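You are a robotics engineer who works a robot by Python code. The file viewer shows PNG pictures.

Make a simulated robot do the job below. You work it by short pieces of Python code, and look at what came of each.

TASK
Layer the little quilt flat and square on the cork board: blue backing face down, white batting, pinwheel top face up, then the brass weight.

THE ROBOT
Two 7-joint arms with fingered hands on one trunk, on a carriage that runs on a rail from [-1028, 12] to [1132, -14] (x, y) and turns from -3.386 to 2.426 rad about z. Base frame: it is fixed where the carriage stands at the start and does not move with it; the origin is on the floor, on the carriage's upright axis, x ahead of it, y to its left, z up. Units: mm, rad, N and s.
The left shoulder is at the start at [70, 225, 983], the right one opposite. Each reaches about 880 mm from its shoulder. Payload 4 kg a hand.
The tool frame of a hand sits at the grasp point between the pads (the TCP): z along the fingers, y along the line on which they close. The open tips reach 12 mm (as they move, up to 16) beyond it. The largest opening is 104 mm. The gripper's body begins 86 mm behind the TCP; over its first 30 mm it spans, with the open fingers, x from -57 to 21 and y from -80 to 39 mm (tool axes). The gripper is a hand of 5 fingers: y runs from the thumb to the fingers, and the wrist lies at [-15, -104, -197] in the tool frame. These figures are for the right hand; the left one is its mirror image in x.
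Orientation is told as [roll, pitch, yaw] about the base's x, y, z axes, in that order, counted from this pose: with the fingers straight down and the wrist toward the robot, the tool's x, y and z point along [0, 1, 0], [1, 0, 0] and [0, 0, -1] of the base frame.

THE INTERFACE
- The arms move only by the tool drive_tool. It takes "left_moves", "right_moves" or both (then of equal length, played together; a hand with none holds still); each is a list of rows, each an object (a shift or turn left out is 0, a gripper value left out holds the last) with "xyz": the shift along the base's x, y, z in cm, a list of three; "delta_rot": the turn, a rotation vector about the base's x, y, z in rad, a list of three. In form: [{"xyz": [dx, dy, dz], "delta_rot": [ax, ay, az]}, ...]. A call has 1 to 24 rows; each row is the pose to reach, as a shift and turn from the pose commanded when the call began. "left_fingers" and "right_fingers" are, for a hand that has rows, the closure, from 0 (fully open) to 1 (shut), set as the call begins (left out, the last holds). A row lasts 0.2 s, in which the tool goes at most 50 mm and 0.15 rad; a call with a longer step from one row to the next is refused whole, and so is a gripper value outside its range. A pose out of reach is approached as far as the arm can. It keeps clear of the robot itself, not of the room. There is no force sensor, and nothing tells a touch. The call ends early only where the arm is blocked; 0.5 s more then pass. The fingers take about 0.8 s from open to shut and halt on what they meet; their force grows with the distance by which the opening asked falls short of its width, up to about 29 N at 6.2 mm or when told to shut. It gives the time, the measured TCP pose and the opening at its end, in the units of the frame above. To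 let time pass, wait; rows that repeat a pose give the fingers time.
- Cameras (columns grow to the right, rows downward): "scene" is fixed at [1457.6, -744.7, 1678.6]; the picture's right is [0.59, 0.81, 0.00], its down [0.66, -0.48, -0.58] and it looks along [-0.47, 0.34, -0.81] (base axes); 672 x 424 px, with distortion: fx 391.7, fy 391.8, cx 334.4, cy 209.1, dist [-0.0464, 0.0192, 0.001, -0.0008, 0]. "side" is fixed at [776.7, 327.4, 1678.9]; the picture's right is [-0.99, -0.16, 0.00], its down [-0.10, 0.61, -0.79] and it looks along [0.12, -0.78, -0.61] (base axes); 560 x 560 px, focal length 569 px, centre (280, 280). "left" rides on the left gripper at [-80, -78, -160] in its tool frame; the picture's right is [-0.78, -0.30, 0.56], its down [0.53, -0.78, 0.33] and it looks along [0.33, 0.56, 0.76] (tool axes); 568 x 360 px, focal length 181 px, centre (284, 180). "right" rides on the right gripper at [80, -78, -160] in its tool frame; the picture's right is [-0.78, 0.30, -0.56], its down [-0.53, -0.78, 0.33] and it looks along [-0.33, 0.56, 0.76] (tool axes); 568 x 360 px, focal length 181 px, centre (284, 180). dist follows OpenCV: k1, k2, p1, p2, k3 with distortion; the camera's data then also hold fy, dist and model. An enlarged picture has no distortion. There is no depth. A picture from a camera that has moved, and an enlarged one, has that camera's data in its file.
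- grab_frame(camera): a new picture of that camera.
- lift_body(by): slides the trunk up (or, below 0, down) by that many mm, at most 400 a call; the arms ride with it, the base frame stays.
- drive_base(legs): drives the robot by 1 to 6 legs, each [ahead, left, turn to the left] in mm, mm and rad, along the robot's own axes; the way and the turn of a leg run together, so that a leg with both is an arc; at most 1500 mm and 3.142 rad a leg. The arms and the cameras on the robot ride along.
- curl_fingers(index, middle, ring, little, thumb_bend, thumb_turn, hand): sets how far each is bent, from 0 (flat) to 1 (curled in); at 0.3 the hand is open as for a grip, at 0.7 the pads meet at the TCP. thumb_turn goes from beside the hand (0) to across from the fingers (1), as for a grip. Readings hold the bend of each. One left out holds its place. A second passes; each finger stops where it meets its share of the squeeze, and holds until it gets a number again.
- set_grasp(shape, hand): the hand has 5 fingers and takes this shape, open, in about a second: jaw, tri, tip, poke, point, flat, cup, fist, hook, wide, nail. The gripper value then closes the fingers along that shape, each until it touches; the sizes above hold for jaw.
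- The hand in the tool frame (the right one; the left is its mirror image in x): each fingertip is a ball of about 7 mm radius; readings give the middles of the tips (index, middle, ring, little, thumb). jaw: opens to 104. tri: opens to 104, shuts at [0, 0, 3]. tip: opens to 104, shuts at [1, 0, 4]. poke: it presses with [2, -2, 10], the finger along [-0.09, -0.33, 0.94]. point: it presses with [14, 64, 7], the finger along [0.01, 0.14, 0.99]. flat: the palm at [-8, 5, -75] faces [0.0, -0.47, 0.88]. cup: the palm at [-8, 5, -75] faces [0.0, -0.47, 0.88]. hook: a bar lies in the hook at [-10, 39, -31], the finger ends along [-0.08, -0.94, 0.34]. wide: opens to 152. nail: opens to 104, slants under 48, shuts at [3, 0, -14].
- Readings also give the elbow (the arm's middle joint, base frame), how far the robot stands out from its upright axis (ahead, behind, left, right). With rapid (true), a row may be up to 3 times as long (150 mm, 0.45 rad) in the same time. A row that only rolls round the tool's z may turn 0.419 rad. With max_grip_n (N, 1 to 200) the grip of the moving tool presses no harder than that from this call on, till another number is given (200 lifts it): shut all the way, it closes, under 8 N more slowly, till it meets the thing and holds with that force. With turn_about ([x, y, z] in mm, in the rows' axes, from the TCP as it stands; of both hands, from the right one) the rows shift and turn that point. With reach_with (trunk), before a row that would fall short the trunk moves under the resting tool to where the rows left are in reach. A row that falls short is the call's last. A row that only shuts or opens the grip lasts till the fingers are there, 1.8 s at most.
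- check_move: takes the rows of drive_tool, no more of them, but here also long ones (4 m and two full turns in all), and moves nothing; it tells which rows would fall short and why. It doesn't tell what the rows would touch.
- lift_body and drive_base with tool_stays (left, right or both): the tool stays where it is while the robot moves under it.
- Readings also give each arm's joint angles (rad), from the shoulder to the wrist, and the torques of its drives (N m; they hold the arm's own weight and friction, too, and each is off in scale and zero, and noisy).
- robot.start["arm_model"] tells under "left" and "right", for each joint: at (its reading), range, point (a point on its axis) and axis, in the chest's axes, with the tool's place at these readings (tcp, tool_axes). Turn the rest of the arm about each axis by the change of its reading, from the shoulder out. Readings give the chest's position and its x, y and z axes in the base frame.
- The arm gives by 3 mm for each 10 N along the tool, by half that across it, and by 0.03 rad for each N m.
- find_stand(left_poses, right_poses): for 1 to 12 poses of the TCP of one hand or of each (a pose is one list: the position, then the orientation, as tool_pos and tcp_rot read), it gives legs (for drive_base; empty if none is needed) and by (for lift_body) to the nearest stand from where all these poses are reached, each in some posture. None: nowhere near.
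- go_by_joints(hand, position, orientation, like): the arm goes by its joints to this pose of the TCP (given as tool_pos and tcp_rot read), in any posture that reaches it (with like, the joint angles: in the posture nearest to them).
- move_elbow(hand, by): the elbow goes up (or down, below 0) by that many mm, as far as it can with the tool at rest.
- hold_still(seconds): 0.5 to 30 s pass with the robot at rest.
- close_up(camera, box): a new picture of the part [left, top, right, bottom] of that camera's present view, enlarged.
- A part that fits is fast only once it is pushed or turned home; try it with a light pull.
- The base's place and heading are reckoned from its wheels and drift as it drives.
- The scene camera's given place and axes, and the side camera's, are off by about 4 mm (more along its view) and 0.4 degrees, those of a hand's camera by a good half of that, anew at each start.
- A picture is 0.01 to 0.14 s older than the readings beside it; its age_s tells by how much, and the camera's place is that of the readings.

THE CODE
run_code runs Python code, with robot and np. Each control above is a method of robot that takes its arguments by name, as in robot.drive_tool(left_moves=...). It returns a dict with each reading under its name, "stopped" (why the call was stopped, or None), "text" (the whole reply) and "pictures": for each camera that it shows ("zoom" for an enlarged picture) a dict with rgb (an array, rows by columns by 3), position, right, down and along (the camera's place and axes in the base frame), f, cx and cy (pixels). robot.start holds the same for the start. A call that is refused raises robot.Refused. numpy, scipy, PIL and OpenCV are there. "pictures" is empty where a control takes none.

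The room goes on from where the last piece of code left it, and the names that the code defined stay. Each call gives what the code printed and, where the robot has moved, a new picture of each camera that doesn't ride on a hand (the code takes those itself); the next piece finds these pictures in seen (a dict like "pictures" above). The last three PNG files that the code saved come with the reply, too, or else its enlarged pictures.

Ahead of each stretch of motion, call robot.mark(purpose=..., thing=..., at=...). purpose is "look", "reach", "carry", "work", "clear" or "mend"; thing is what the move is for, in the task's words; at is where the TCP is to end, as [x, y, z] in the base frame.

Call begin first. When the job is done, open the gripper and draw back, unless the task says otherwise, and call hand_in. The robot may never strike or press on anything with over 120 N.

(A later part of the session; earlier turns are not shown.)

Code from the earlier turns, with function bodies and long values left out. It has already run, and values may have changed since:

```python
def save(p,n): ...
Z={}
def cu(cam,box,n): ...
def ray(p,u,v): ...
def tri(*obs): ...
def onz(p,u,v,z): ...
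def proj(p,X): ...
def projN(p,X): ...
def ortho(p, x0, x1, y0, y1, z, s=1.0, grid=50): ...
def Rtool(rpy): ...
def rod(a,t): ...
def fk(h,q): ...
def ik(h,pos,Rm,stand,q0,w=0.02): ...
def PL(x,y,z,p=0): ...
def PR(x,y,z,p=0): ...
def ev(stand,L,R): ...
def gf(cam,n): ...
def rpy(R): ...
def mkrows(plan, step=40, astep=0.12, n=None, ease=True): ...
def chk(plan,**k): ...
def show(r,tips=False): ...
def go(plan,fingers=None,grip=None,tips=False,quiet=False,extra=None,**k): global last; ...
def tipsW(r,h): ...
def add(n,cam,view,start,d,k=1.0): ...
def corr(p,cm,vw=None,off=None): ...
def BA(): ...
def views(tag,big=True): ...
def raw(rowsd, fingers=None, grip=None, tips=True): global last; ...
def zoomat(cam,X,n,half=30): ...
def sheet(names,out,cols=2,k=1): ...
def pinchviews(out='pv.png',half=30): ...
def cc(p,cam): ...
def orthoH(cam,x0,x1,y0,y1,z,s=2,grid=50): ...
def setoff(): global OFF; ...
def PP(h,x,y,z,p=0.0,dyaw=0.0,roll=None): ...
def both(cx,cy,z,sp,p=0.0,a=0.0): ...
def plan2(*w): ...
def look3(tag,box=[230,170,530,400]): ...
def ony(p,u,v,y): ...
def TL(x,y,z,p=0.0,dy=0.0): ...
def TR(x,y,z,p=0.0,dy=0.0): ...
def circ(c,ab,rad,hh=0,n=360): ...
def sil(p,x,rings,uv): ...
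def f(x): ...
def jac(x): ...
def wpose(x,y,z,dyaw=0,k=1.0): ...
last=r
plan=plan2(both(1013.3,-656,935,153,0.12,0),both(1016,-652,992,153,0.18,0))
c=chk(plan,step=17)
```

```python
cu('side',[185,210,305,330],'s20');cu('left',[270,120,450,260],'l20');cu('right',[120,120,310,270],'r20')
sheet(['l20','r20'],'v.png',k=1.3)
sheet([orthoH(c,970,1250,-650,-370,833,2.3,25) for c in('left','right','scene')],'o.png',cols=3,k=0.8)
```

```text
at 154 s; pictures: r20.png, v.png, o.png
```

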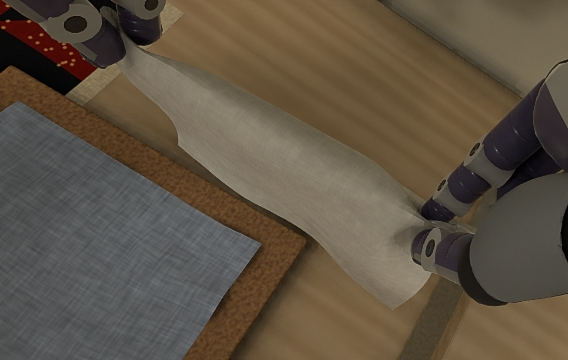

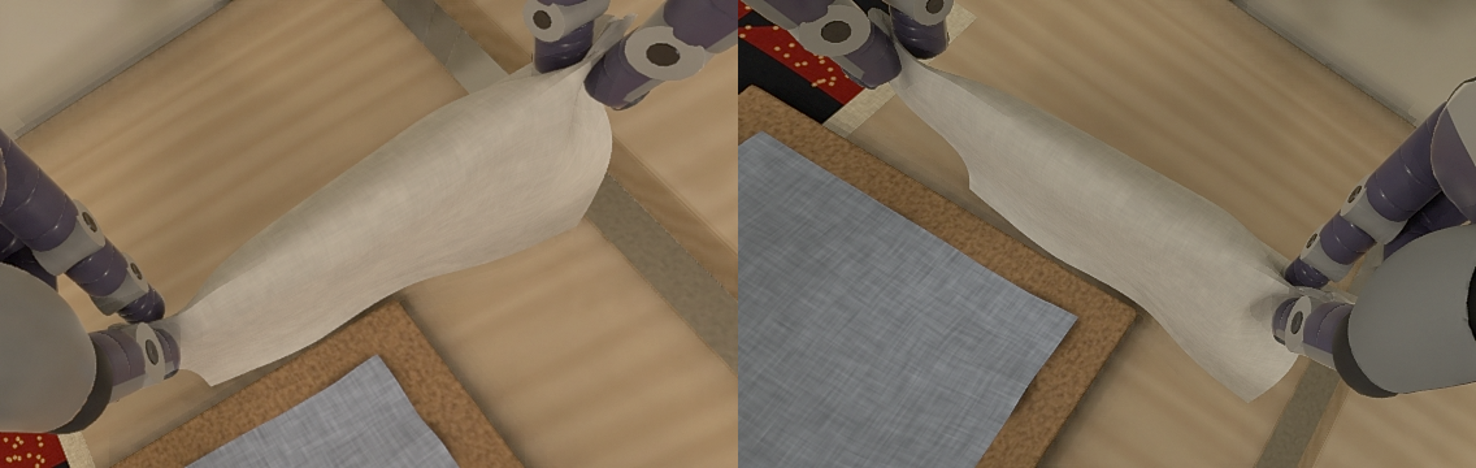

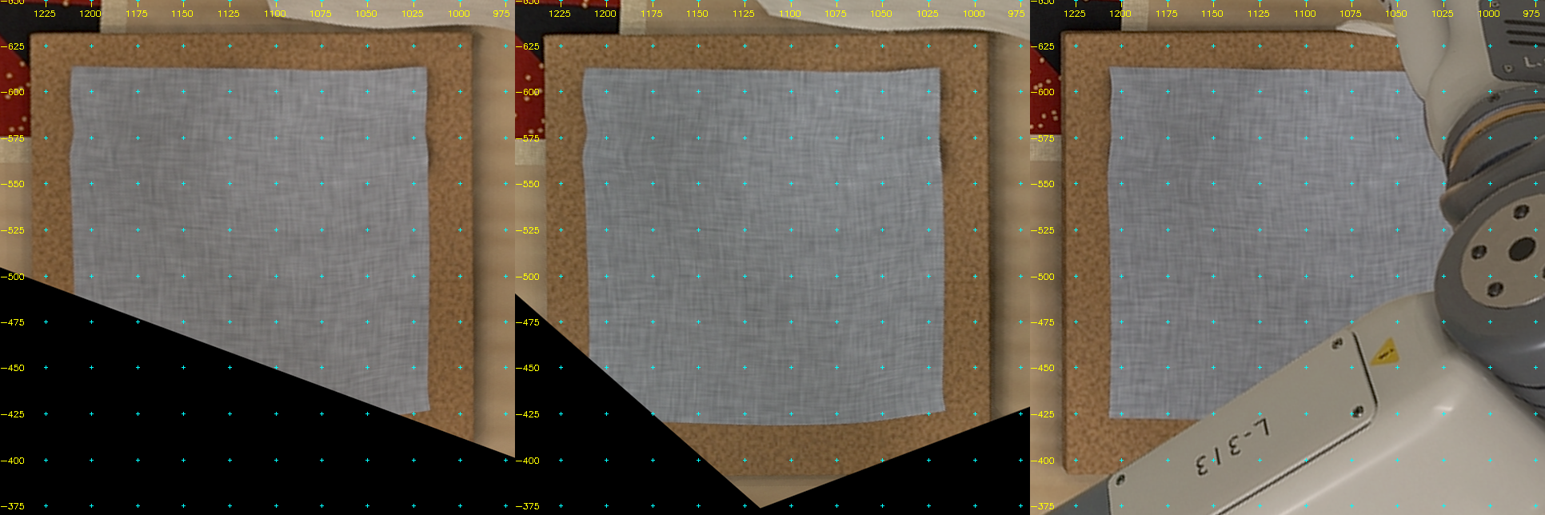

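View /workdir/runs/start0/s20.png

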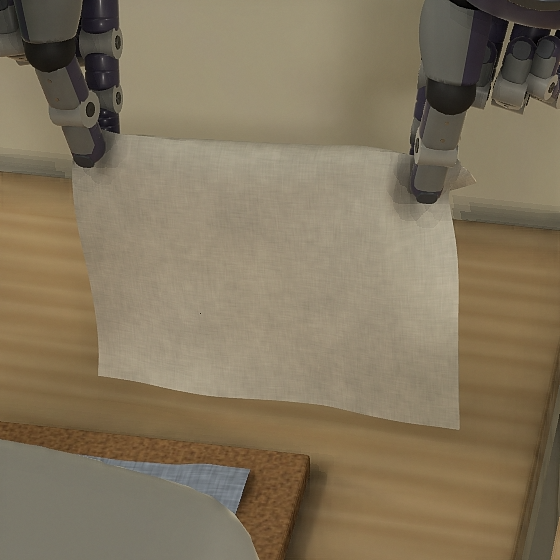

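```python
s20,l20,r20=cc(Z['s20'],'side'),cc(Z['l20'],'left'),cc(Z['r20'],'right')
print('L',tri((s20,98,376),(l20,212/1.3,386/1.3),(r20,178,145)))
print('R',tri((s20,460,430),(l20,578/1.3,226/1.3),(r20,394,308)))
print('blue FR',tri((s20,250,469),(l20,377/1.3,354/1.3),(r20,261,244)))
print('board FR',tri((s20,309,456),(l20,393/1.3,299/1.3),(r20,306,240)))
```

```text
L (array([1098.8, -638.6,  861.9]), [0.1, 0.2, 0.2])
R (array([ 917. , -617.9,  869.7]), [1.2, 0.9, 1.4])
blue FR (array([1018.9, -613. ,  835.2]), [0.3, 0.5, 0.4])
board FR (array([ 994.2, -632.1,  830.4]), [0.1, 0.9, 1.0])
at 154 s; pictures: none, as the robot has not moved
```

```python
setoff();BIAS={'left':np.array([-0.8,0.4,0.3]),'right':np.array([0.6,1.2,-1.5])}
def both2(cx,cy,z,sp,p=0.0,a=0.0,dz=0.0):
    return PP('left',cx+sp/2*np.cos(a),cy+sp/2*np.sin(a),z+dz/2,p,a),PP('right',cx-sp/2*np.cos(a),cy-sp/2*np.sin(a),z-dz/2,p,a)
plan=plan2(both2(1075,-550,995,152.5,0.22,0,2),both2(1116,-462,985,152.5,0.25,0.02,5),both2(1119,-445,968,152.5,0.25,0.03,6))
c=chk(plan,step=20)
if 'every row is in reach' in c['text']:
    r=go(plan,step=20,tips=True)
    robot.hold_still(seconds=1)
    cu('left',[280,130,470,280],'l21');cu('right',[110,120,320,280],'r21');sheet(['l21','r21'],'v.png',k=1.3)
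    sheet([orthoH(c,970,1250,-650,-370,832,2.3,25) for c in('left','right')],'o.png')
```

```text
15 rows: every row is in reach
left fingertips at the last pose, as now bent (base frame): [[1193.0, -450.0, 970.0], [1220.0, -461.0, 1028.0], [1237.0, -460.0, 1030.0], [1250.0, -461.0, 1032.0], [1198.0, -436.0, 973.0]]
right fingertips at the last pose, as now bent (base frame): [[1045.0, -454.0, 964.0], [1021.0, -468.0, 1022.0], [1004.0, -469.0, 1024.0], [991.0, -469.0, 1026.0], [1040.0, -441.0, 967.0]]
left [1199.2 -446.1  973. ] [-0.248, 0.252, -1.665] dev [ 1.2  1.2 -0. ] w 0.0 q [ 0.96  0.8  -0.8   2.19  1.17 -1.64  1.03]
   tool [[-2.8, 3.8, 3.9], [9.4, -2.5, -59.0], [25.0, -4.0, -64.9], [36.5, -6.7, -70.2], [-0.1, -10.4, 3.5]] bend [0.68, 1.0, 1.0, 1.0, 0.7, 1.0]
   index [1195.3 -448.7  969.1] thumb [1199.3 -435.1  972.3] others z [1026.8 1029.  1031.9] tau [10.93  0.06  7.87  0.81 -0.24  0.84 -0.26]
right [1042.1 -453.6  968. ] [0.249, 0.249, -1.422] dev [ 0.3 -0.1 -1.2] w 0.0 q [ 1.52  0.64 -1.49  2.16 -1.96  1.4  -1.53]
   tool [[1.8, 2.8, 3.9], [-8.9, -2.5, -58.7], [-25.3, -4.0, -64.5], [-36.7, -5.6, -70.1], [-1.6, -11.0, 4.1]] bend [0.7, 1.0, 1.0, 1.0, 0.7, 1.0]
   index [1045.1 -455.1  964.1] thumb [1039.8 -442.1  966.5] others z [1021.6 1023.5 1026.5] tau [12.26 -0.43  5.97 -0.4  -0.62 -0.21 -0.05]
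chest [1026.1, -11.8, 1167.9] t 160.5
at 165 s; pictures: scene, side, r21.png, v.png, o.png
```

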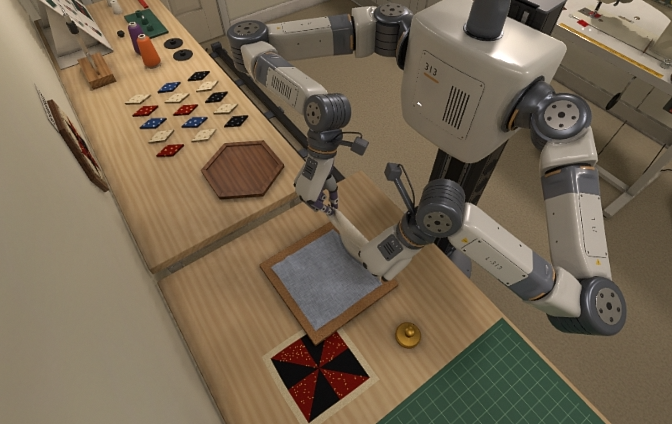

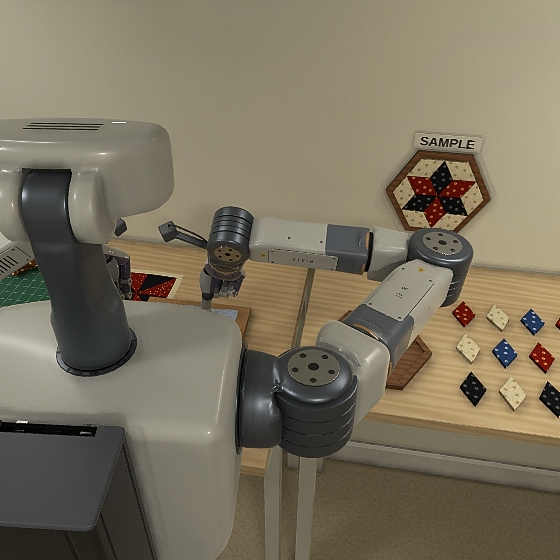

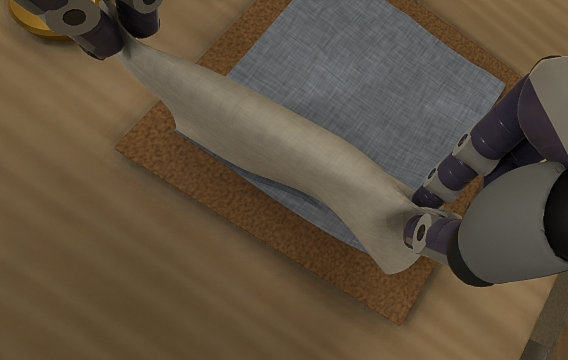

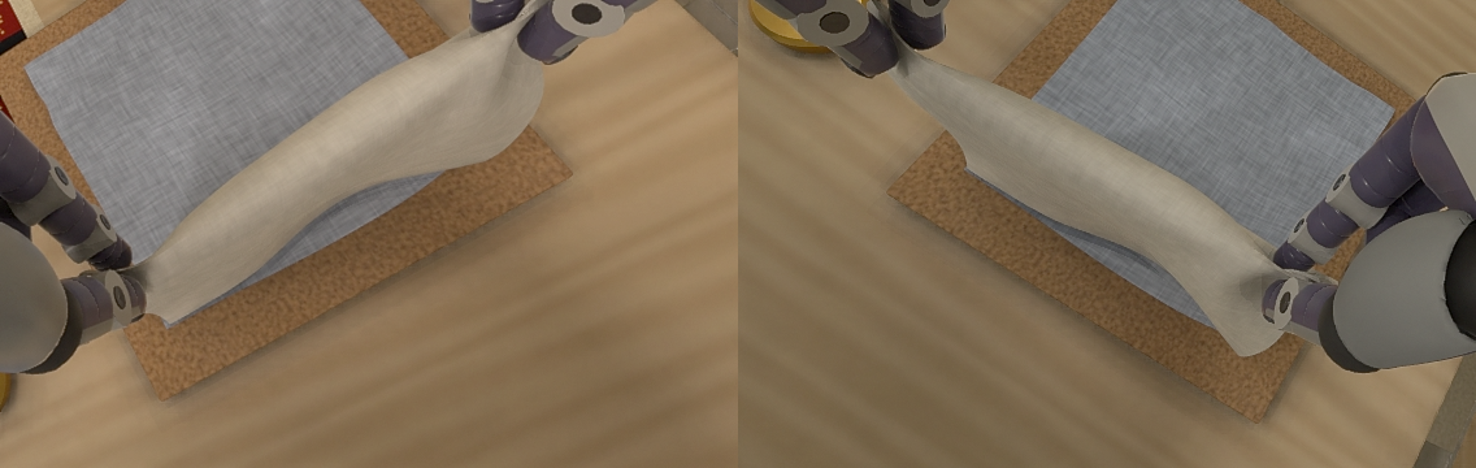

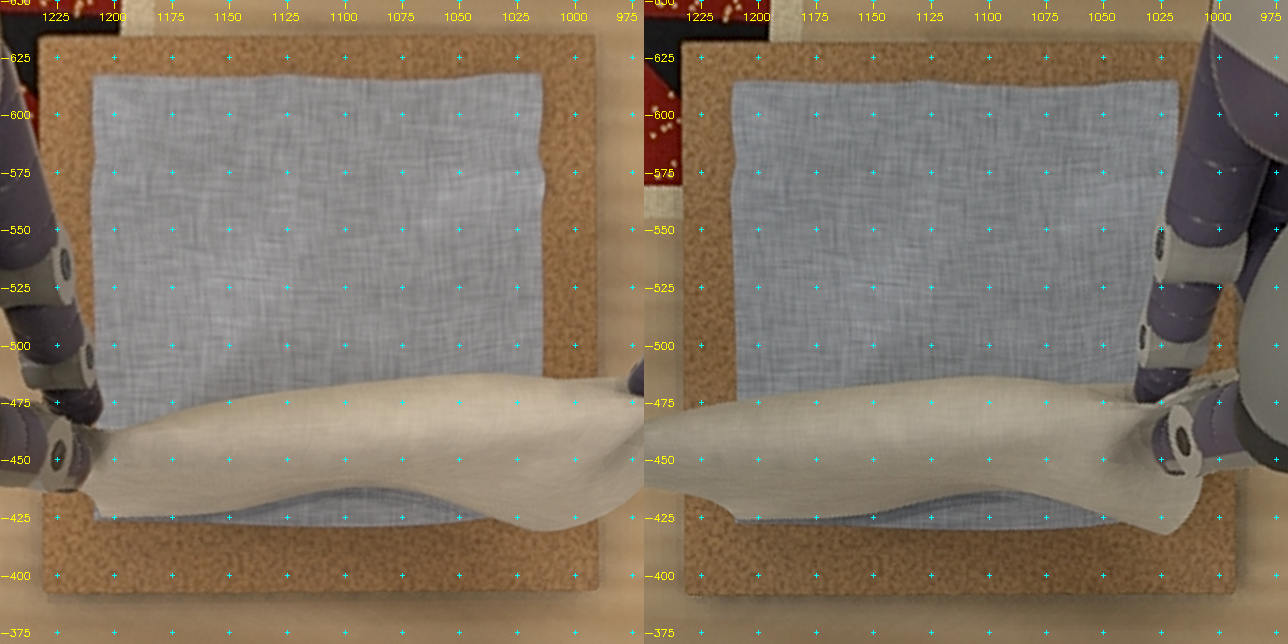

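```python
plan=plan2(both2(1119,-441,963,152.5,0.25,0.02,6),both2(1119,-450,958,152.5,0.25,0.01,6),both2(1119,-466,951,152.5,0.24,0.0,5),both2(1119,-484,940,152.5,0.23,-0.01,4),both2(1119,-499,926,152.5,0.22,-0.015,3))
c=chk(plan,step=11)
if 'every row is in reach' in c['text']:
    r=go(plan,step=11,tips=True)
    cu('left',[280,140,480,300],'l21');cu('right',[100,130,320,300],'r21');sheet(['l21','r21'],'v.png',k=1.3)
    sheet([orthoH(c,970,1250,-650,-370,833,2.3,25) for c in('left','right')],'o.png')
```

```text
10 rows: every row is in reach
left fingertips at the last pose, as now bent (base frame): [[1193.0, -507.0, 926.0], [1219.0, -518.0, 984.0], [1236.0, -518.0, 987.0], [1249.0, -519.0, 989.0], [1198.0, -494.0, 929.0]]
right fingertips at the last pose, as now bent (base frame): [[1045.0, -505.0, 924.0], [1020.0, -516.0, 982.0], [1003.0, -516.0, 984.0], [990.0, -516.0, 986.0], [1041.0, -492.0, 926.0]]
left [1196.9 -504.3  929.2] [-0.251, 0.22, -1.705] dev [-0.9  0.4 -0.4] w 0.0 q [ 0.93  0.73 -0.86  1.98  1.06 -1.5   0.86]
   tool [[-2.8, 3.8, 3.9], [9.4, -2.5, -59.0], [25.0, -4.0, -64.9], [36.5, -6.7, -70.2], [-0.1, -10.4, 3.5]] bend [0.68, 1.0, 1.0, 1.0, 0.7, 1.0]
   index [1192.8 -506.8  925.4] thumb [1197.4 -493.4  928.2] others z [983.2 985.4 988.2] tau [11.25 -0.28  8.38  2.29 -0.36  1.05 -0.21]
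right [1041.5 -502.6  928.2] [0.248, 0.218, -1.469] dev [-0.1  1.4 -0.7] w 0.0 q [ 1.45  0.62 -1.54  2.03 -2.08  1.31 -1.58]
   tool [[1.8, 2.8, 3.9], [-8.9, -2.5, -58.7], [-25.3, -4.0, -64.5], [-36.7, -5.6, -70.1], [-1.6, -11.0, 4.1]] bend [0.7, 1.0, 1.0, 1.0, 0.7, 1.0]
   index [1044.4 -504.3  924.3] thumb [1039.8 -491.   926.3] others z [982.2 984.  987. ] tau [13.06  0.46  6.61  0.77 -0.59 -0.1   0.05]
chest [1026.2, -11.9, 1167.9] t 170.1
at 173 s; pictures: scene, side, r21.png, v.png, o.png
```

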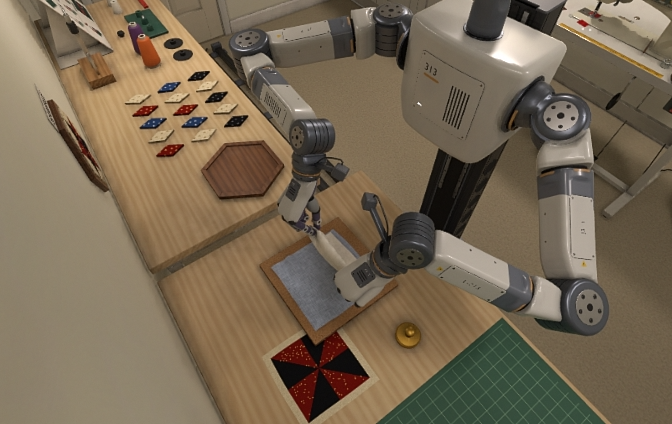

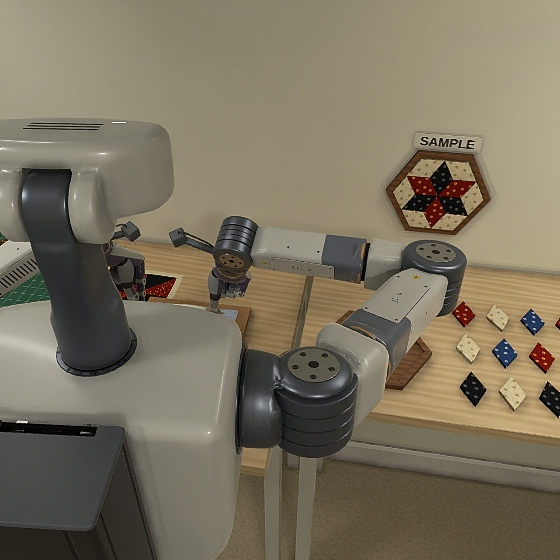

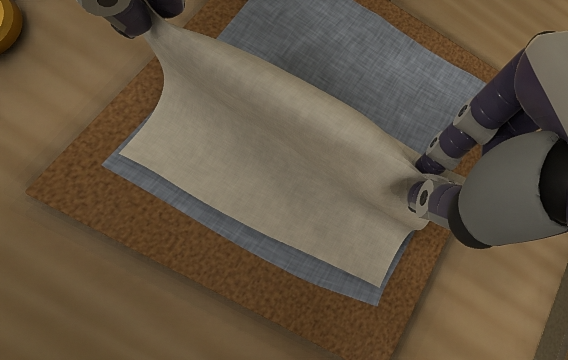

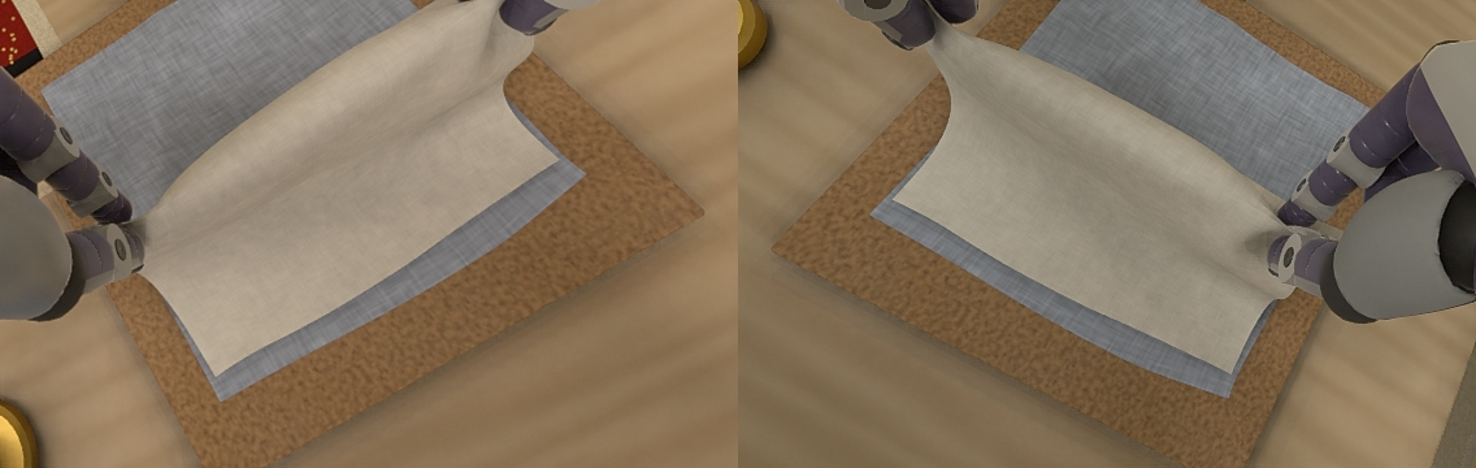

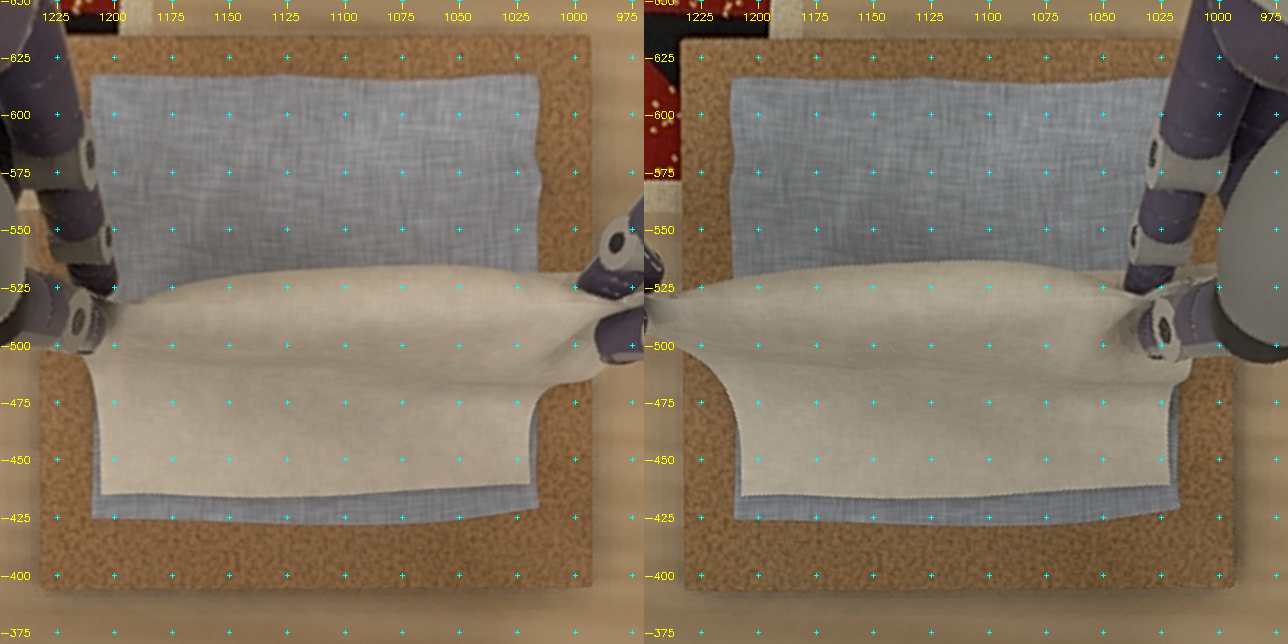

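```python
robot.mark(purpose='mend',thing='white batting',at=[1119,-491,926])
plan=plan2(both2(1119,-478,943,152.5,0.23,-0.005,4),both2(1119,-455,958,152.5,0.25,0.01,6),both2(1119,-434,966,152.5,0.25,0.02,6))
r=go(plan,step=14,quiet=True)
plan=plan2(both2(1119,-432,963,152.5,0.25,0.02,6),both2(1119,-441,958,152.5,0.25,0.01,6),both2(1119,-457,951,152.5,0.24,0.0,5),both2(1119,-475,940,152.5,0.23,-0.015,4),both2(1119,-490,926,152.5,0.22,-0.025,3))
r=go(plan,step=11,tips=True)
sheet([orthoH(c,970,1250,-650,-370,833,2.3,25) for c in('left','right')],'o.png')
```

```text
left [1197.4 -495.7  931.3] [-0.253, 0.222, -1.716] dev [-0.4  0.8  1.7] w 0.0 q [ 0.91  0.74 -0.85  2.01  1.07 -1.51  0.86]
   tool [[-2.8, 3.8, 3.9], [9.4, -2.5, -59.0], [25.0, -4.0, -64.9], [36.5, -6.7, -70.2], [-0.1, -10.4, 3.5]] bend [0.68, 1.0, 1.0, 1.0, 0.7, 1.0]
   index [1193.3 -498.2  927.5] thumb [1198.  -484.8  930.3] others z [985.3 987.4 990.2] tau [11.04 -0.26  8.13  2.21 -0.36  1.06 -0.18]
right [1042.4 -491.7  927.7] [0.254, 0.217, -1.474] dev [ 0.8  2.5 -1.2] w 0.0 q [ 1.45  0.62 -1.55  2.06 -2.09  1.32 -1.54]
   tool [[1.8, 2.8, 3.9], [-8.9, -2.5, -58.7], [-25.3, -4.0, -64.5], [-36.7, -5.6, -70.1], [-1.6, -11.0, 4.1]] bend [0.7, 1.0, 1.0, 1.0, 0.7, 1.0]
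   index [1045.3 -493.4  923.9] thumb [1040.8 -480.1  925.8] others z [981.5 983.3 986.2] tau [12.82 -0.37  6.46  0.47 -0.61 -0.21  0.02]
chest [1025.0, -12.5, 1169.6] t 177.8
at 179 s; pictures: scene, side, o.png
```

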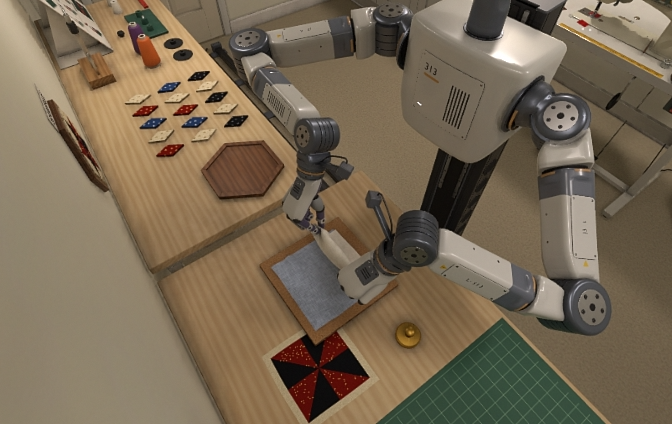

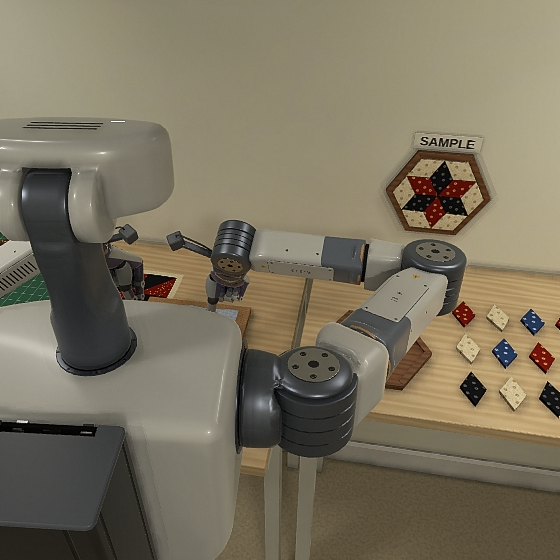

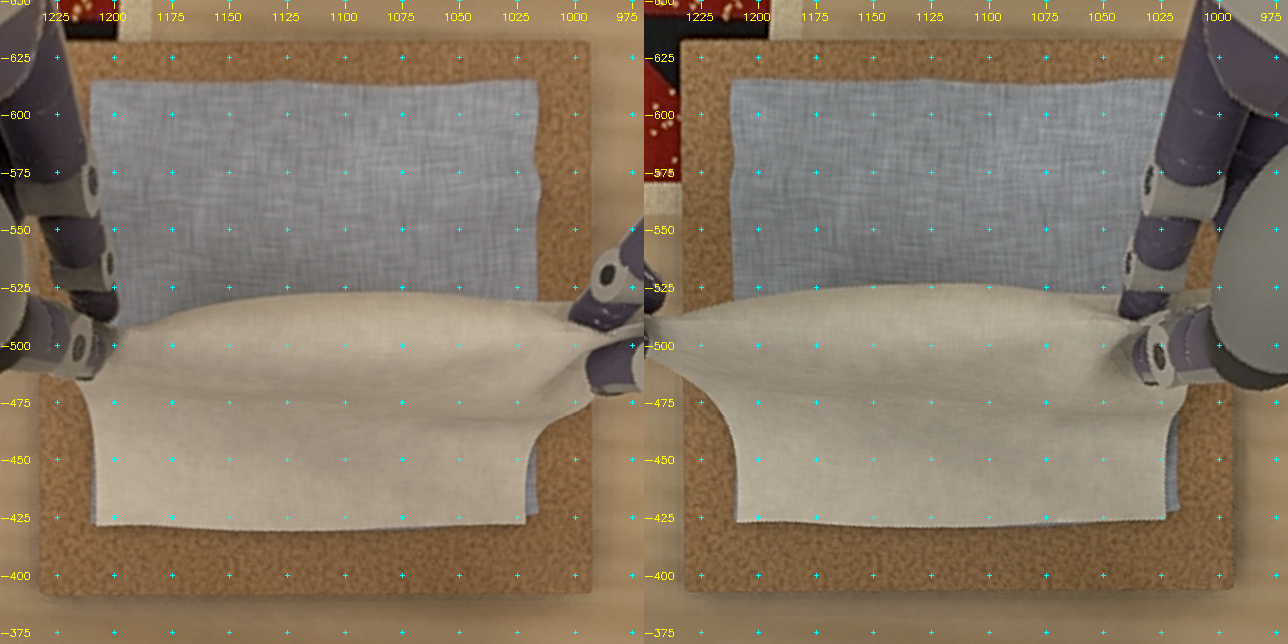

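```python
cu('scene',[270,195,382,300],'s22');cu('side',[130,260,250,350],'t22')
zoomat('left',[1042,-492,915],'p1',45);zoomat('right',[1195,-492,915],'p2',45);sheet(['p1','p2'],'v.png',k=1.3)
import os
for n in ['p1','p2']: os.remove(n+'.png')
```

```text
at 184 s; pictures: s22.png, t22.png, v.png
```

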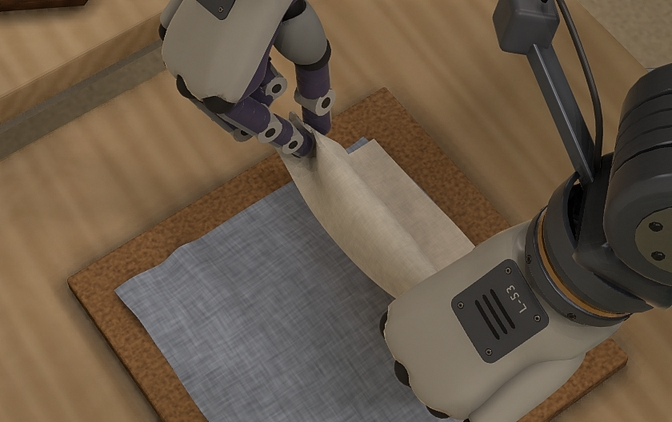

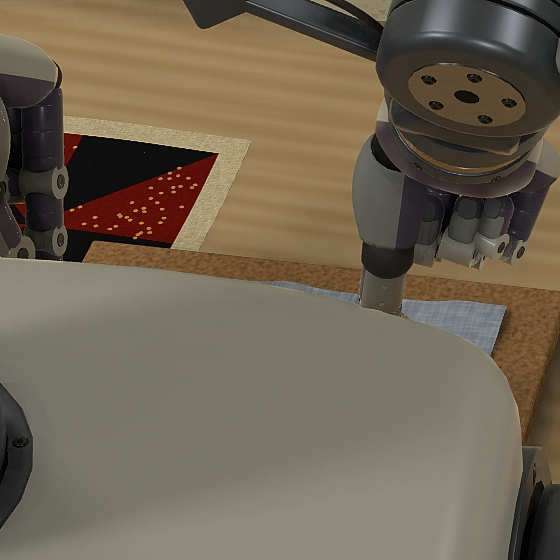

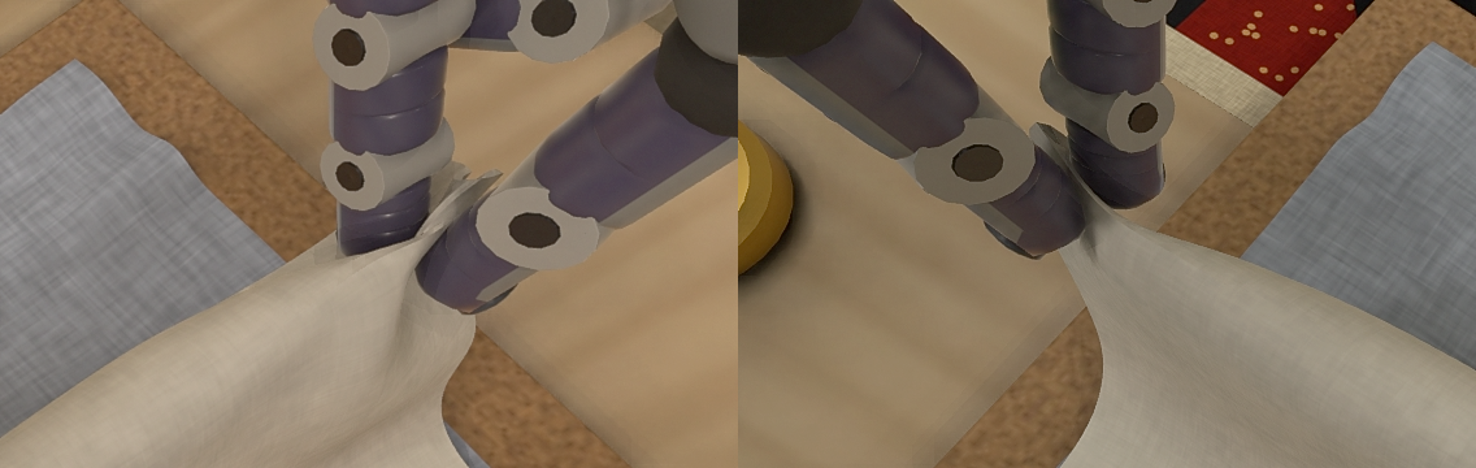

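```python
robot.mark(purpose='carry',thing='white batting',at=[1118,-543,850])
plan=plan2(both2(1118.5,-515,904,152.5,0.0,-0.03,2),both2(1118,-534,883,152.5,-0.3,-0.035,1))
c=chk(plan,step=12,astep=0.08)
for h in('left','right'):
    q=np.array(last[h+'_joint angles'])
    for w in plan[h]:
        q,e,er,pts=ik(h,w[:3],Rtool(w[3:]),(1025,-12,-1.469,1168),q);print(h,pts[3].round(),q)
if 'every row is in reach' in c['text']:
    r=go(plan,step=12,astep=0.08,tips=True);print(r['left_elbow'],r['right_elbow'])
    cu('scene',[260,215,372,320],'s22')
    zoomat('left',[1070,-520,870],'p1',75);zoomat('right',[1165,-520,870],'p2',75);sheet(['p1','p2'],'v.png',k=1.3)
    for n in ['p1','p2']: os.remove(n+'.png')
```

```text
9 rows: every row is in reach
left fingertips at the last pose, as now bent (base frame): [[1192.0, -543.0, 886.0], [1222.0, -525.0, 940.0], [1239.0, -525.0, 941.0], [1253.0, -525.0, 942.0], [1197.0, -531.0, 881.0]]
right fingertips at the last pose, as now bent (base frame): [[1044.0, -538.0, 885.0], [1016.0, -519.0, 940.0], [999.0, -518.0, 941.0], [986.0, -516.0, 942.0], [1040.0, -526.0, 881.0]]
left [1504. -223. 1001.] [ 0.79  0.79 -0.85  2.05  0.86 -1.27  0.83]
left [1509. -177.  974.] [ 0.58  0.83 -0.81  2.1   0.53 -0.93  0.86]
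right [ 649. -401. 1116.] [ 1.39  0.65 -1.61  2.11 -2.42  1.28 -1.46]
right [ 706. -425. 1224.] [ 1.79  0.45 -2.27  2.16 -2.85  1.17 -0.8 ]
left [1197.4 -540.3  887.8] [-0.25, -0.299, -1.726] dev [ 0.4 -0.7  0.5] w 0.0 q [ 0.59  0.84 -0.83  2.1   0.52 -0.92  0.88]
   tool [[-2.8, 3.8, 3.9], [9.4, -2.5, -59.0], [25.0, -4.0, -64.9], [36.5, -6.7, -70.2], [-0.1, -10.4, 3.5]] bend [0.68, 1.0, 1.0, 1.0, 0.7, 1.0]
   index [1193.1 -544.2  886. ] thumb [1197.8 -531.3  881.5] others z [939.5 940.8 942.2] tau [ 9.5   2.51  8.13  3.31 -0.46  1.27 -0.24]
right [1040.3 -534.2  887.7] [0.249, -0.3, -1.485] dev [-0.1  1.2 -1.2] w 0.0 q [ 1.78  0.44 -2.27  2.15 -2.87  1.18 -0.8 ]
   tool [[1.8, 2.8, 3.9], [-8.9, -2.5, -58.7], [-25.3, -4.0, -64.5], [-36.7, -5.6, -70.1], [-1.6, -11.0, 4.1]] bend [0.7, 1.0, 1.0, 1.0, 0.7, 1.0]
   index [1043.3 -537.6  885.3] thumb [1039.  -525.1  880.3] others z [939.2 940.3 942.3] tau [12.68 -0.84  5.37  0.19 -0.84  0.65  0.01]
chest [1025.1, -11.0, 1169.5] t 188.4
[1512.8, -180.1, 983.2] [706.2, -424.4, 1223.1]
at 190 s; pictures: scene, side, s22.png, v.png
```

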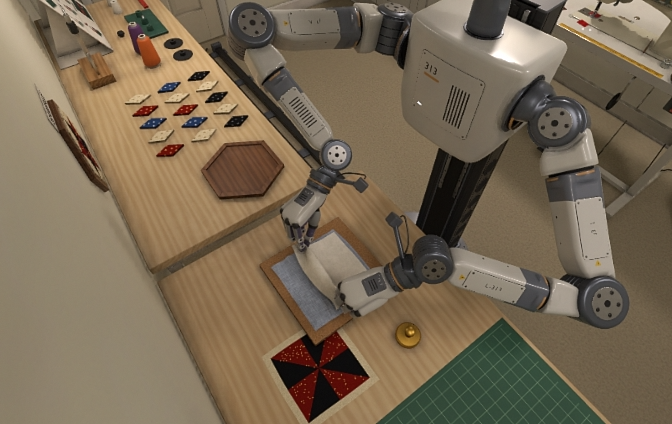

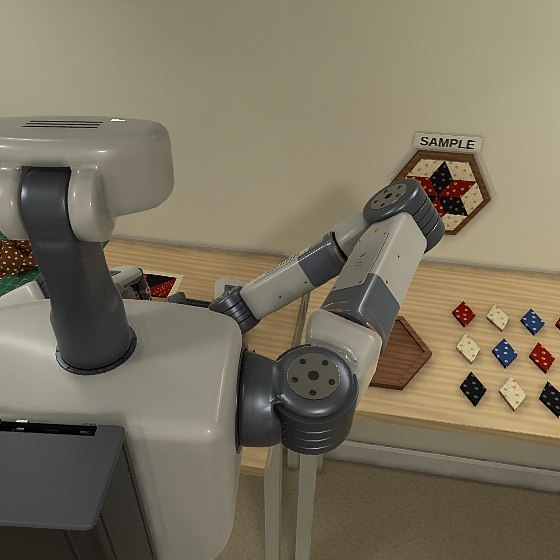

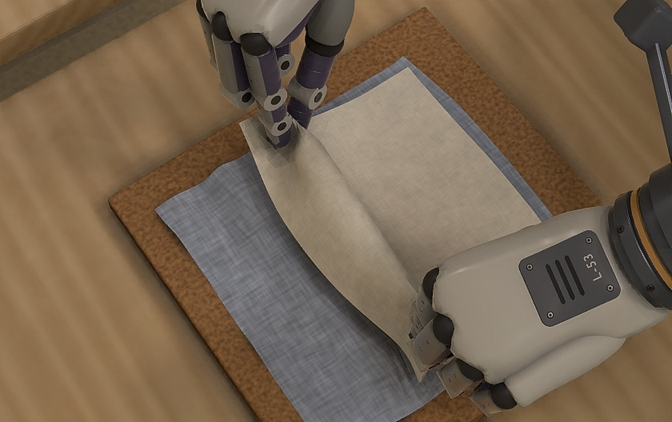

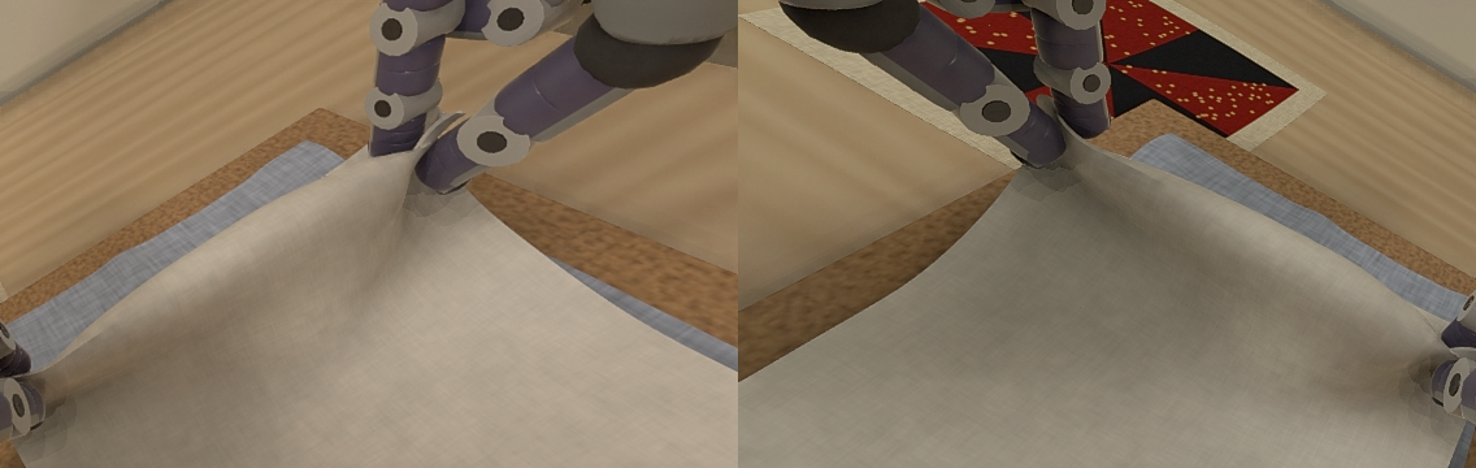

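```python
sc=cc(Z['s22'],'scene')
print('batting NR',onz(sc,410,67,833.5),'blue NR',onz(sc,405,57,831.5),'mid edge',onz(sc,500,175,833.5),onz(sc,510,167,831.5))
for uv in[(241,122),(285,222),(330,282),(385,337),(420,382)]:
    print(uv,[tuple(onz(sc,*uv,z)) for z in(840,850,860,870,880)].__repr__().replace('np.float64',''))
```

```text
batting NR [1024.5 -429.4  833.5] blue NR [1015.5 -426.8  831.5] mid edge [1119.7 -430.9  833.5] [1118.1 -421.8  831.5]
(241, 122) [((998.7), (-540.1), (840.0)), ((1004.2), (-542.6), (850.0)), ((1009.6), (-545.0), (860.0)), ((1015.0), (-547.5), (870.0)), ((1020.5), (-550.0), (880.0))]
(285, 222) [((1071.9), (-555.9), (840.0)), ((1076.5), (-558.2), (850.0)), ((1081.1), (-560.5), (860.0)), ((1085.6), (-562.7), (870.0)), ((1090.2), (-565.0), (880.0))]
(330, 282) [((1119.4), (-556.1), (840.0)), ((1123.4), (-558.3), (850.0)), ((1127.4), (-560.6), (860.0)), ((1131.4), (-562.9), (870.0)), ((1135.4), (-565.1), (880.0))]
(385, 337) [((1165.5), (-549.9), (840.0)), ((1169.0), (-552.2), (850.0)), ((1172.4), (-554.6), (860.0)), ((1175.9), (-556.9), (870.0)), ((1179.3), (-559.3), (880.0))]
(420, 382) [((1198.5), (-549.5), (840.0)), ((1201.6), (-551.9), (850.0)), ((1204.7), (-554.2), (860.0)), ((1207.7), (-556.6), (870.0)), ((1210.8), (-558.9), (880.0))]
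at 190 s; pictures: none, as the robot has not moved
```

```python
plan=plan2(both2(1117.5,-533,866,152.5,-0.32,-0.035,0),both2(1117.5,-531,856,152.5,-0.32,-0.035,0),both2(1117.5,-536,850,152.5,-0.3,-0.035,0))
c=chk(plan,step=9)
if 'every row is in reach' in c['text']:
    r=go(plan,step=9,tips=True);print(r['left_elbow'],r['right_elbow'])
    cu('scene',[260,225,372,330],'s22')
    zoomat('left',[1070,-545,845],'p1',65);zoomat('right',[1165,-545,845],'p2',65);sheet(['p1','p2'],'v.png',k=1.3)
    for n in ['p1','p2']: os.remove(n+'.png')
```

```text
6 rows: right hand would fall short: row 3, 4, 5, 6 (row 3: joint 3, 5 at its end (1 is at the shoulder); short by 9.0 mm and 0.017 rad; another posture of the arm reaches the last pose; with reach_with the robot looks for a place from which the rows are in reach)
left fingertips at the last pose, as now bent (base frame): [[1191.0, -545.0, 853.0], [1222.0, -527.0, 906.0], [1239.0, -527.0, 908.0], [1252.0, -527.0, 909.0], [1196.0, -533.0, 848.0]]
right fingertips at the last pose, as now bent (base frame): [[1043.0, -540.0, 853.0], [1015.0, -521.0, 907.0], [998.0, -520.0, 908.0], [985.0, -518.0, 910.0], [1038.0, -528.0, 848.0]]
at 194 s; pictures: scene, side
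```

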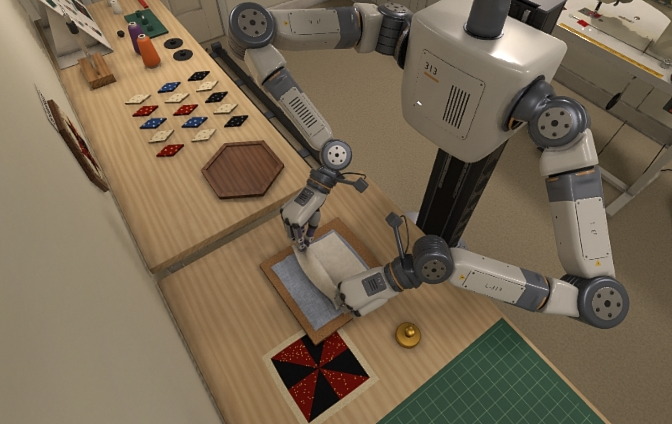

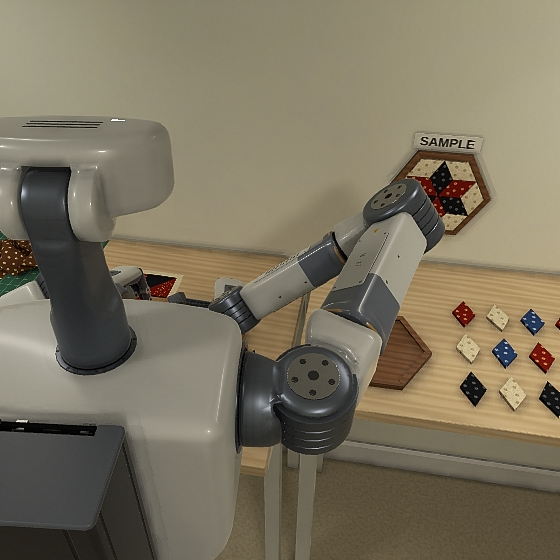

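```python
def both3(cx,cy,z,sp,pL,pR,a=0.0,dz=0.0):
    return PP('left',cx+sp/2*np.cos(a),cy+sp/2*np.sin(a),z+dz/2,pL,a),PP('right',cx-sp/2*np.cos(a),cy-sp/2*np.sin(a),z-dz/2,pR,a)
plan=plan2(both3(1117.5,-533,866,152.5,-0.32,-0.24,-0.035),both3(1117.5,-531,856,152.5,-0.32,-0.2,-0.035),both3(1117.5,-536,850,152.5,-0.3,-0.17,-0.035))
c=chk(plan,step=9)
if 'every row is in reach' in c['text']:
    r=go(plan,step=9,tips=True);print(r['left_elbow'],r['right_elbow'])
    cu('scene',[260,225,372,330],'s22')
    zoomat('left',[1070,-545,845],'p1',65);zoomat('right',[1165,-545,845],'p2',65);sheet(['p1','p2'],'v.png',k=1.3)
    for n in ['p1','p2']: os.remove(n+'.png')
```

```text
6 rows: every row is in reach
left fingertips at the last pose, as now bent (base frame): [[1191.0, -545.0, 853.0], [1222.0, -527.0, 906.0], [1239.0, -527.0, 908.0], [1252.0, -527.0, 909.0], [1196.0, -533.0, 848.0]]
right fingertips at the last pose, as now bent (base frame): [[1044.0, -541.0, 852.0], [1016.0, -528.0, 909.0], [999.0, -527.0, 910.0], [986.0, -526.0, 912.0], [1039.0, -527.0, 849.0]]
left [1197.5 -542.2  854.8] [-0.25, -0.299, -1.726] dev [ 1.  -0.6  1. ] w 0.0 q [ 0.54  0.82 -0.85  2.05  0.46 -0.86  0.87]
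   tool [[-2.9, 5.9, 4.2], [9.4, -2.5, -59.0], [25.0, -4.0, -64.9], [36.5, -6.7, -70.2], [-0.1, -10.4, 3.5]] bend [0.67, 1.0, 1.0, 1.0, 0.7, 1.0]
   index [1192.7 -548.2  853.3] thumb [1197.9 -533.2  848.5] others z [906.5 907.8 909.2] tau [ 9.27  1.7   7.94  3.63 -0.55  1.16 -0.19]
right [1040.9 -537.3  855.8] [0.248, -0.173, -1.484] dev [ 1.   0.7 -0.2] w 0.0 q [ 1.72  0.46 -2.24  2.07 -2.76  1.05 -0.89]
   tool [[1.8, 2.8, 3.9], [-8.9, -2.5, -58.7], [-25.3, -4.0, -64.5], [-36.7, -5.6, -70.1], [-1.9, -10.8, 4.5]] bend [0.7, 1.0, 1.0, 1.0, 0.7, 1.0]
   index [1043.9 -540.4  853. ] thumb [1039.3 -527.6  849.2] others z [909.3 910.6 912.9] tau [13.78  0.07  5.22  0.34 -0.78  0.39 -0.03]
chest [1024.0, -13.0, 1167.6] t 199.1
[1506.5, -172.3, 965.9] [701.8, -422.3, 1199.7]
at 201 s; pictures: scene, side, s22.png, v.png
```

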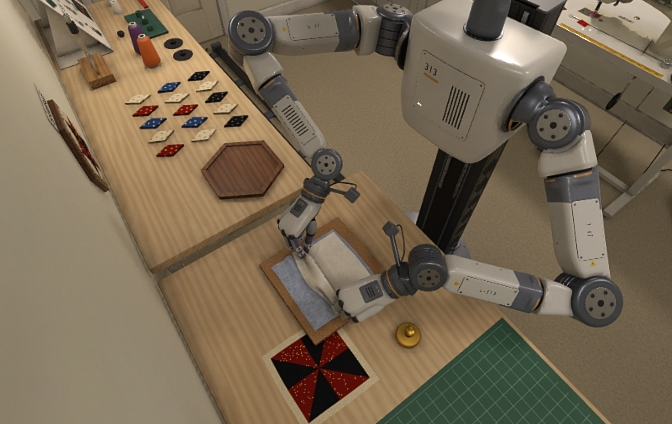

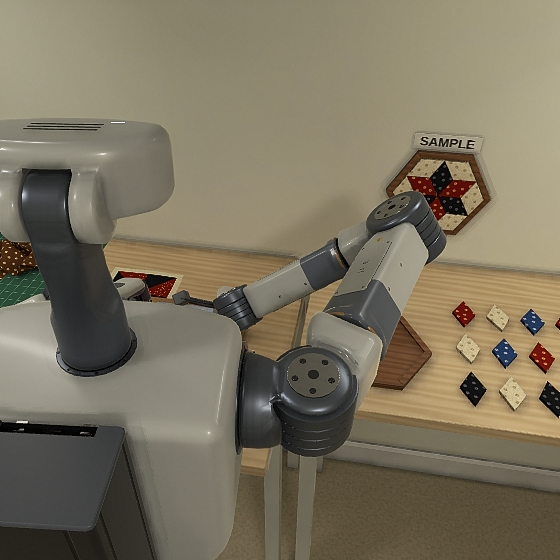

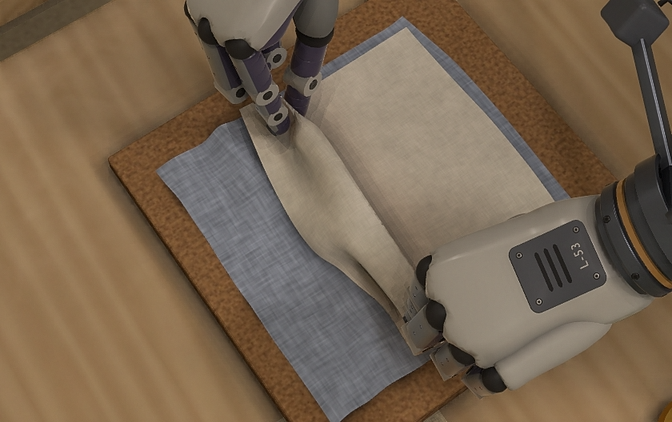

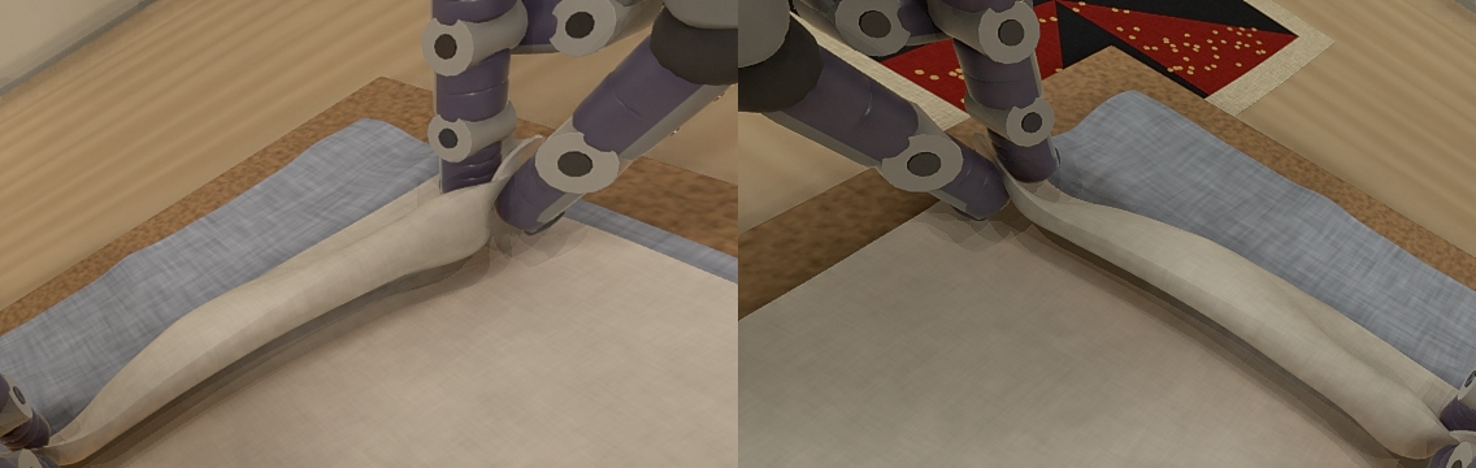

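```python
robot.mark(purpose='clear',thing='white batting',at=[1117,-585,890])
r=raw({'left':[TL(1195.5,-553,855,-0.26,-0.03),TL(1194.5,-566,855,-0.2,-0.02),TL(1194,-575,855,-0.15,-0.01),TL(1194,-582,857,-0.12),TL(1194,-586,870,-0.08),TL(1194,-587,888,-0.04)],
       'right':[TR(1040,-549,857,-0.17,-0.03),TR(1040,-563,857,-0.16,-0.02),TR(1040,-573,856.5,-0.15,-0.01),TR(1040,-580,858,-0.12),TR(1040,-584,871,-0.08),TR(1040,-585,889,-0.04)]},fingers={'left':0.66,'right':0.66})
cu('scene',[260,225,372,330],'s22')
zoomat('left',[1070,-565,838],'p1',70);zoomat('right',[1160,-565,838],'p2',70);sheet(['p1','p2'],'v.png',k=1.3)
for n in ['p1','p2']: os.remove(n+'.png')
sheet([orthoH(c,970,1250,-650,-370,834,2.3,25) for c in('left','right')],'o.png')
```

```text
left [1194.8 -585.3  887.8] [-0.25, -0.04, -1.69] dev [ 0.8  1.7 -0.2] w 37.2 q [ 0.84  0.68 -0.89  1.83  0.81 -1.16  0.77]
   tool [[-1.1, 25.3, 4.0], [8.8, -4.5, -47.6], [24.6, -7.6, -56.1], [37.1, -8.4, -62.1], [-0.6, -25.4, 3.4]] bend [0.56, 0.93, 0.95, 0.96, 0.56, 1.0]
   index [1189.7 -610.3  885.2] thumb [1196.4 -560.1  883.6] others z [931.5 935.7 938.4] tau [12.66 -0.44  8.56  3.19 -0.4   1.12 -0.21]
right [1041.9 -584.9  890.2] [0.249, -0.044, -1.451] dev [1.9 0.1 1.2] w 37.0 q [ 1.83  0.48 -2.2   1.89 -2.38  0.8  -1.2 ]
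   tool [[-0.2, 24.7, 3.4], [-8.5, -2.5, -47.1], [-26.0, -6.9, -54.3], [-35.7, -7.6, -62.3], [-0.2, -25.6, 3.3]] bend [0.56, 0.93, 0.95, 0.96, 0.55, 1.0]
   index [1045.5 -609.5  887.9] thumb [1039.5 -559.6  885.8] others z [933.6 936.1 941.4] tau [14.91 -1.1   5.86 -1.4  -0.59  0.17 -0.06]
chest [1025.7, -11.6, 1168.5] t 203.0
at 203 s; pictures: scene, side, s22.png, v.png, o.png
```

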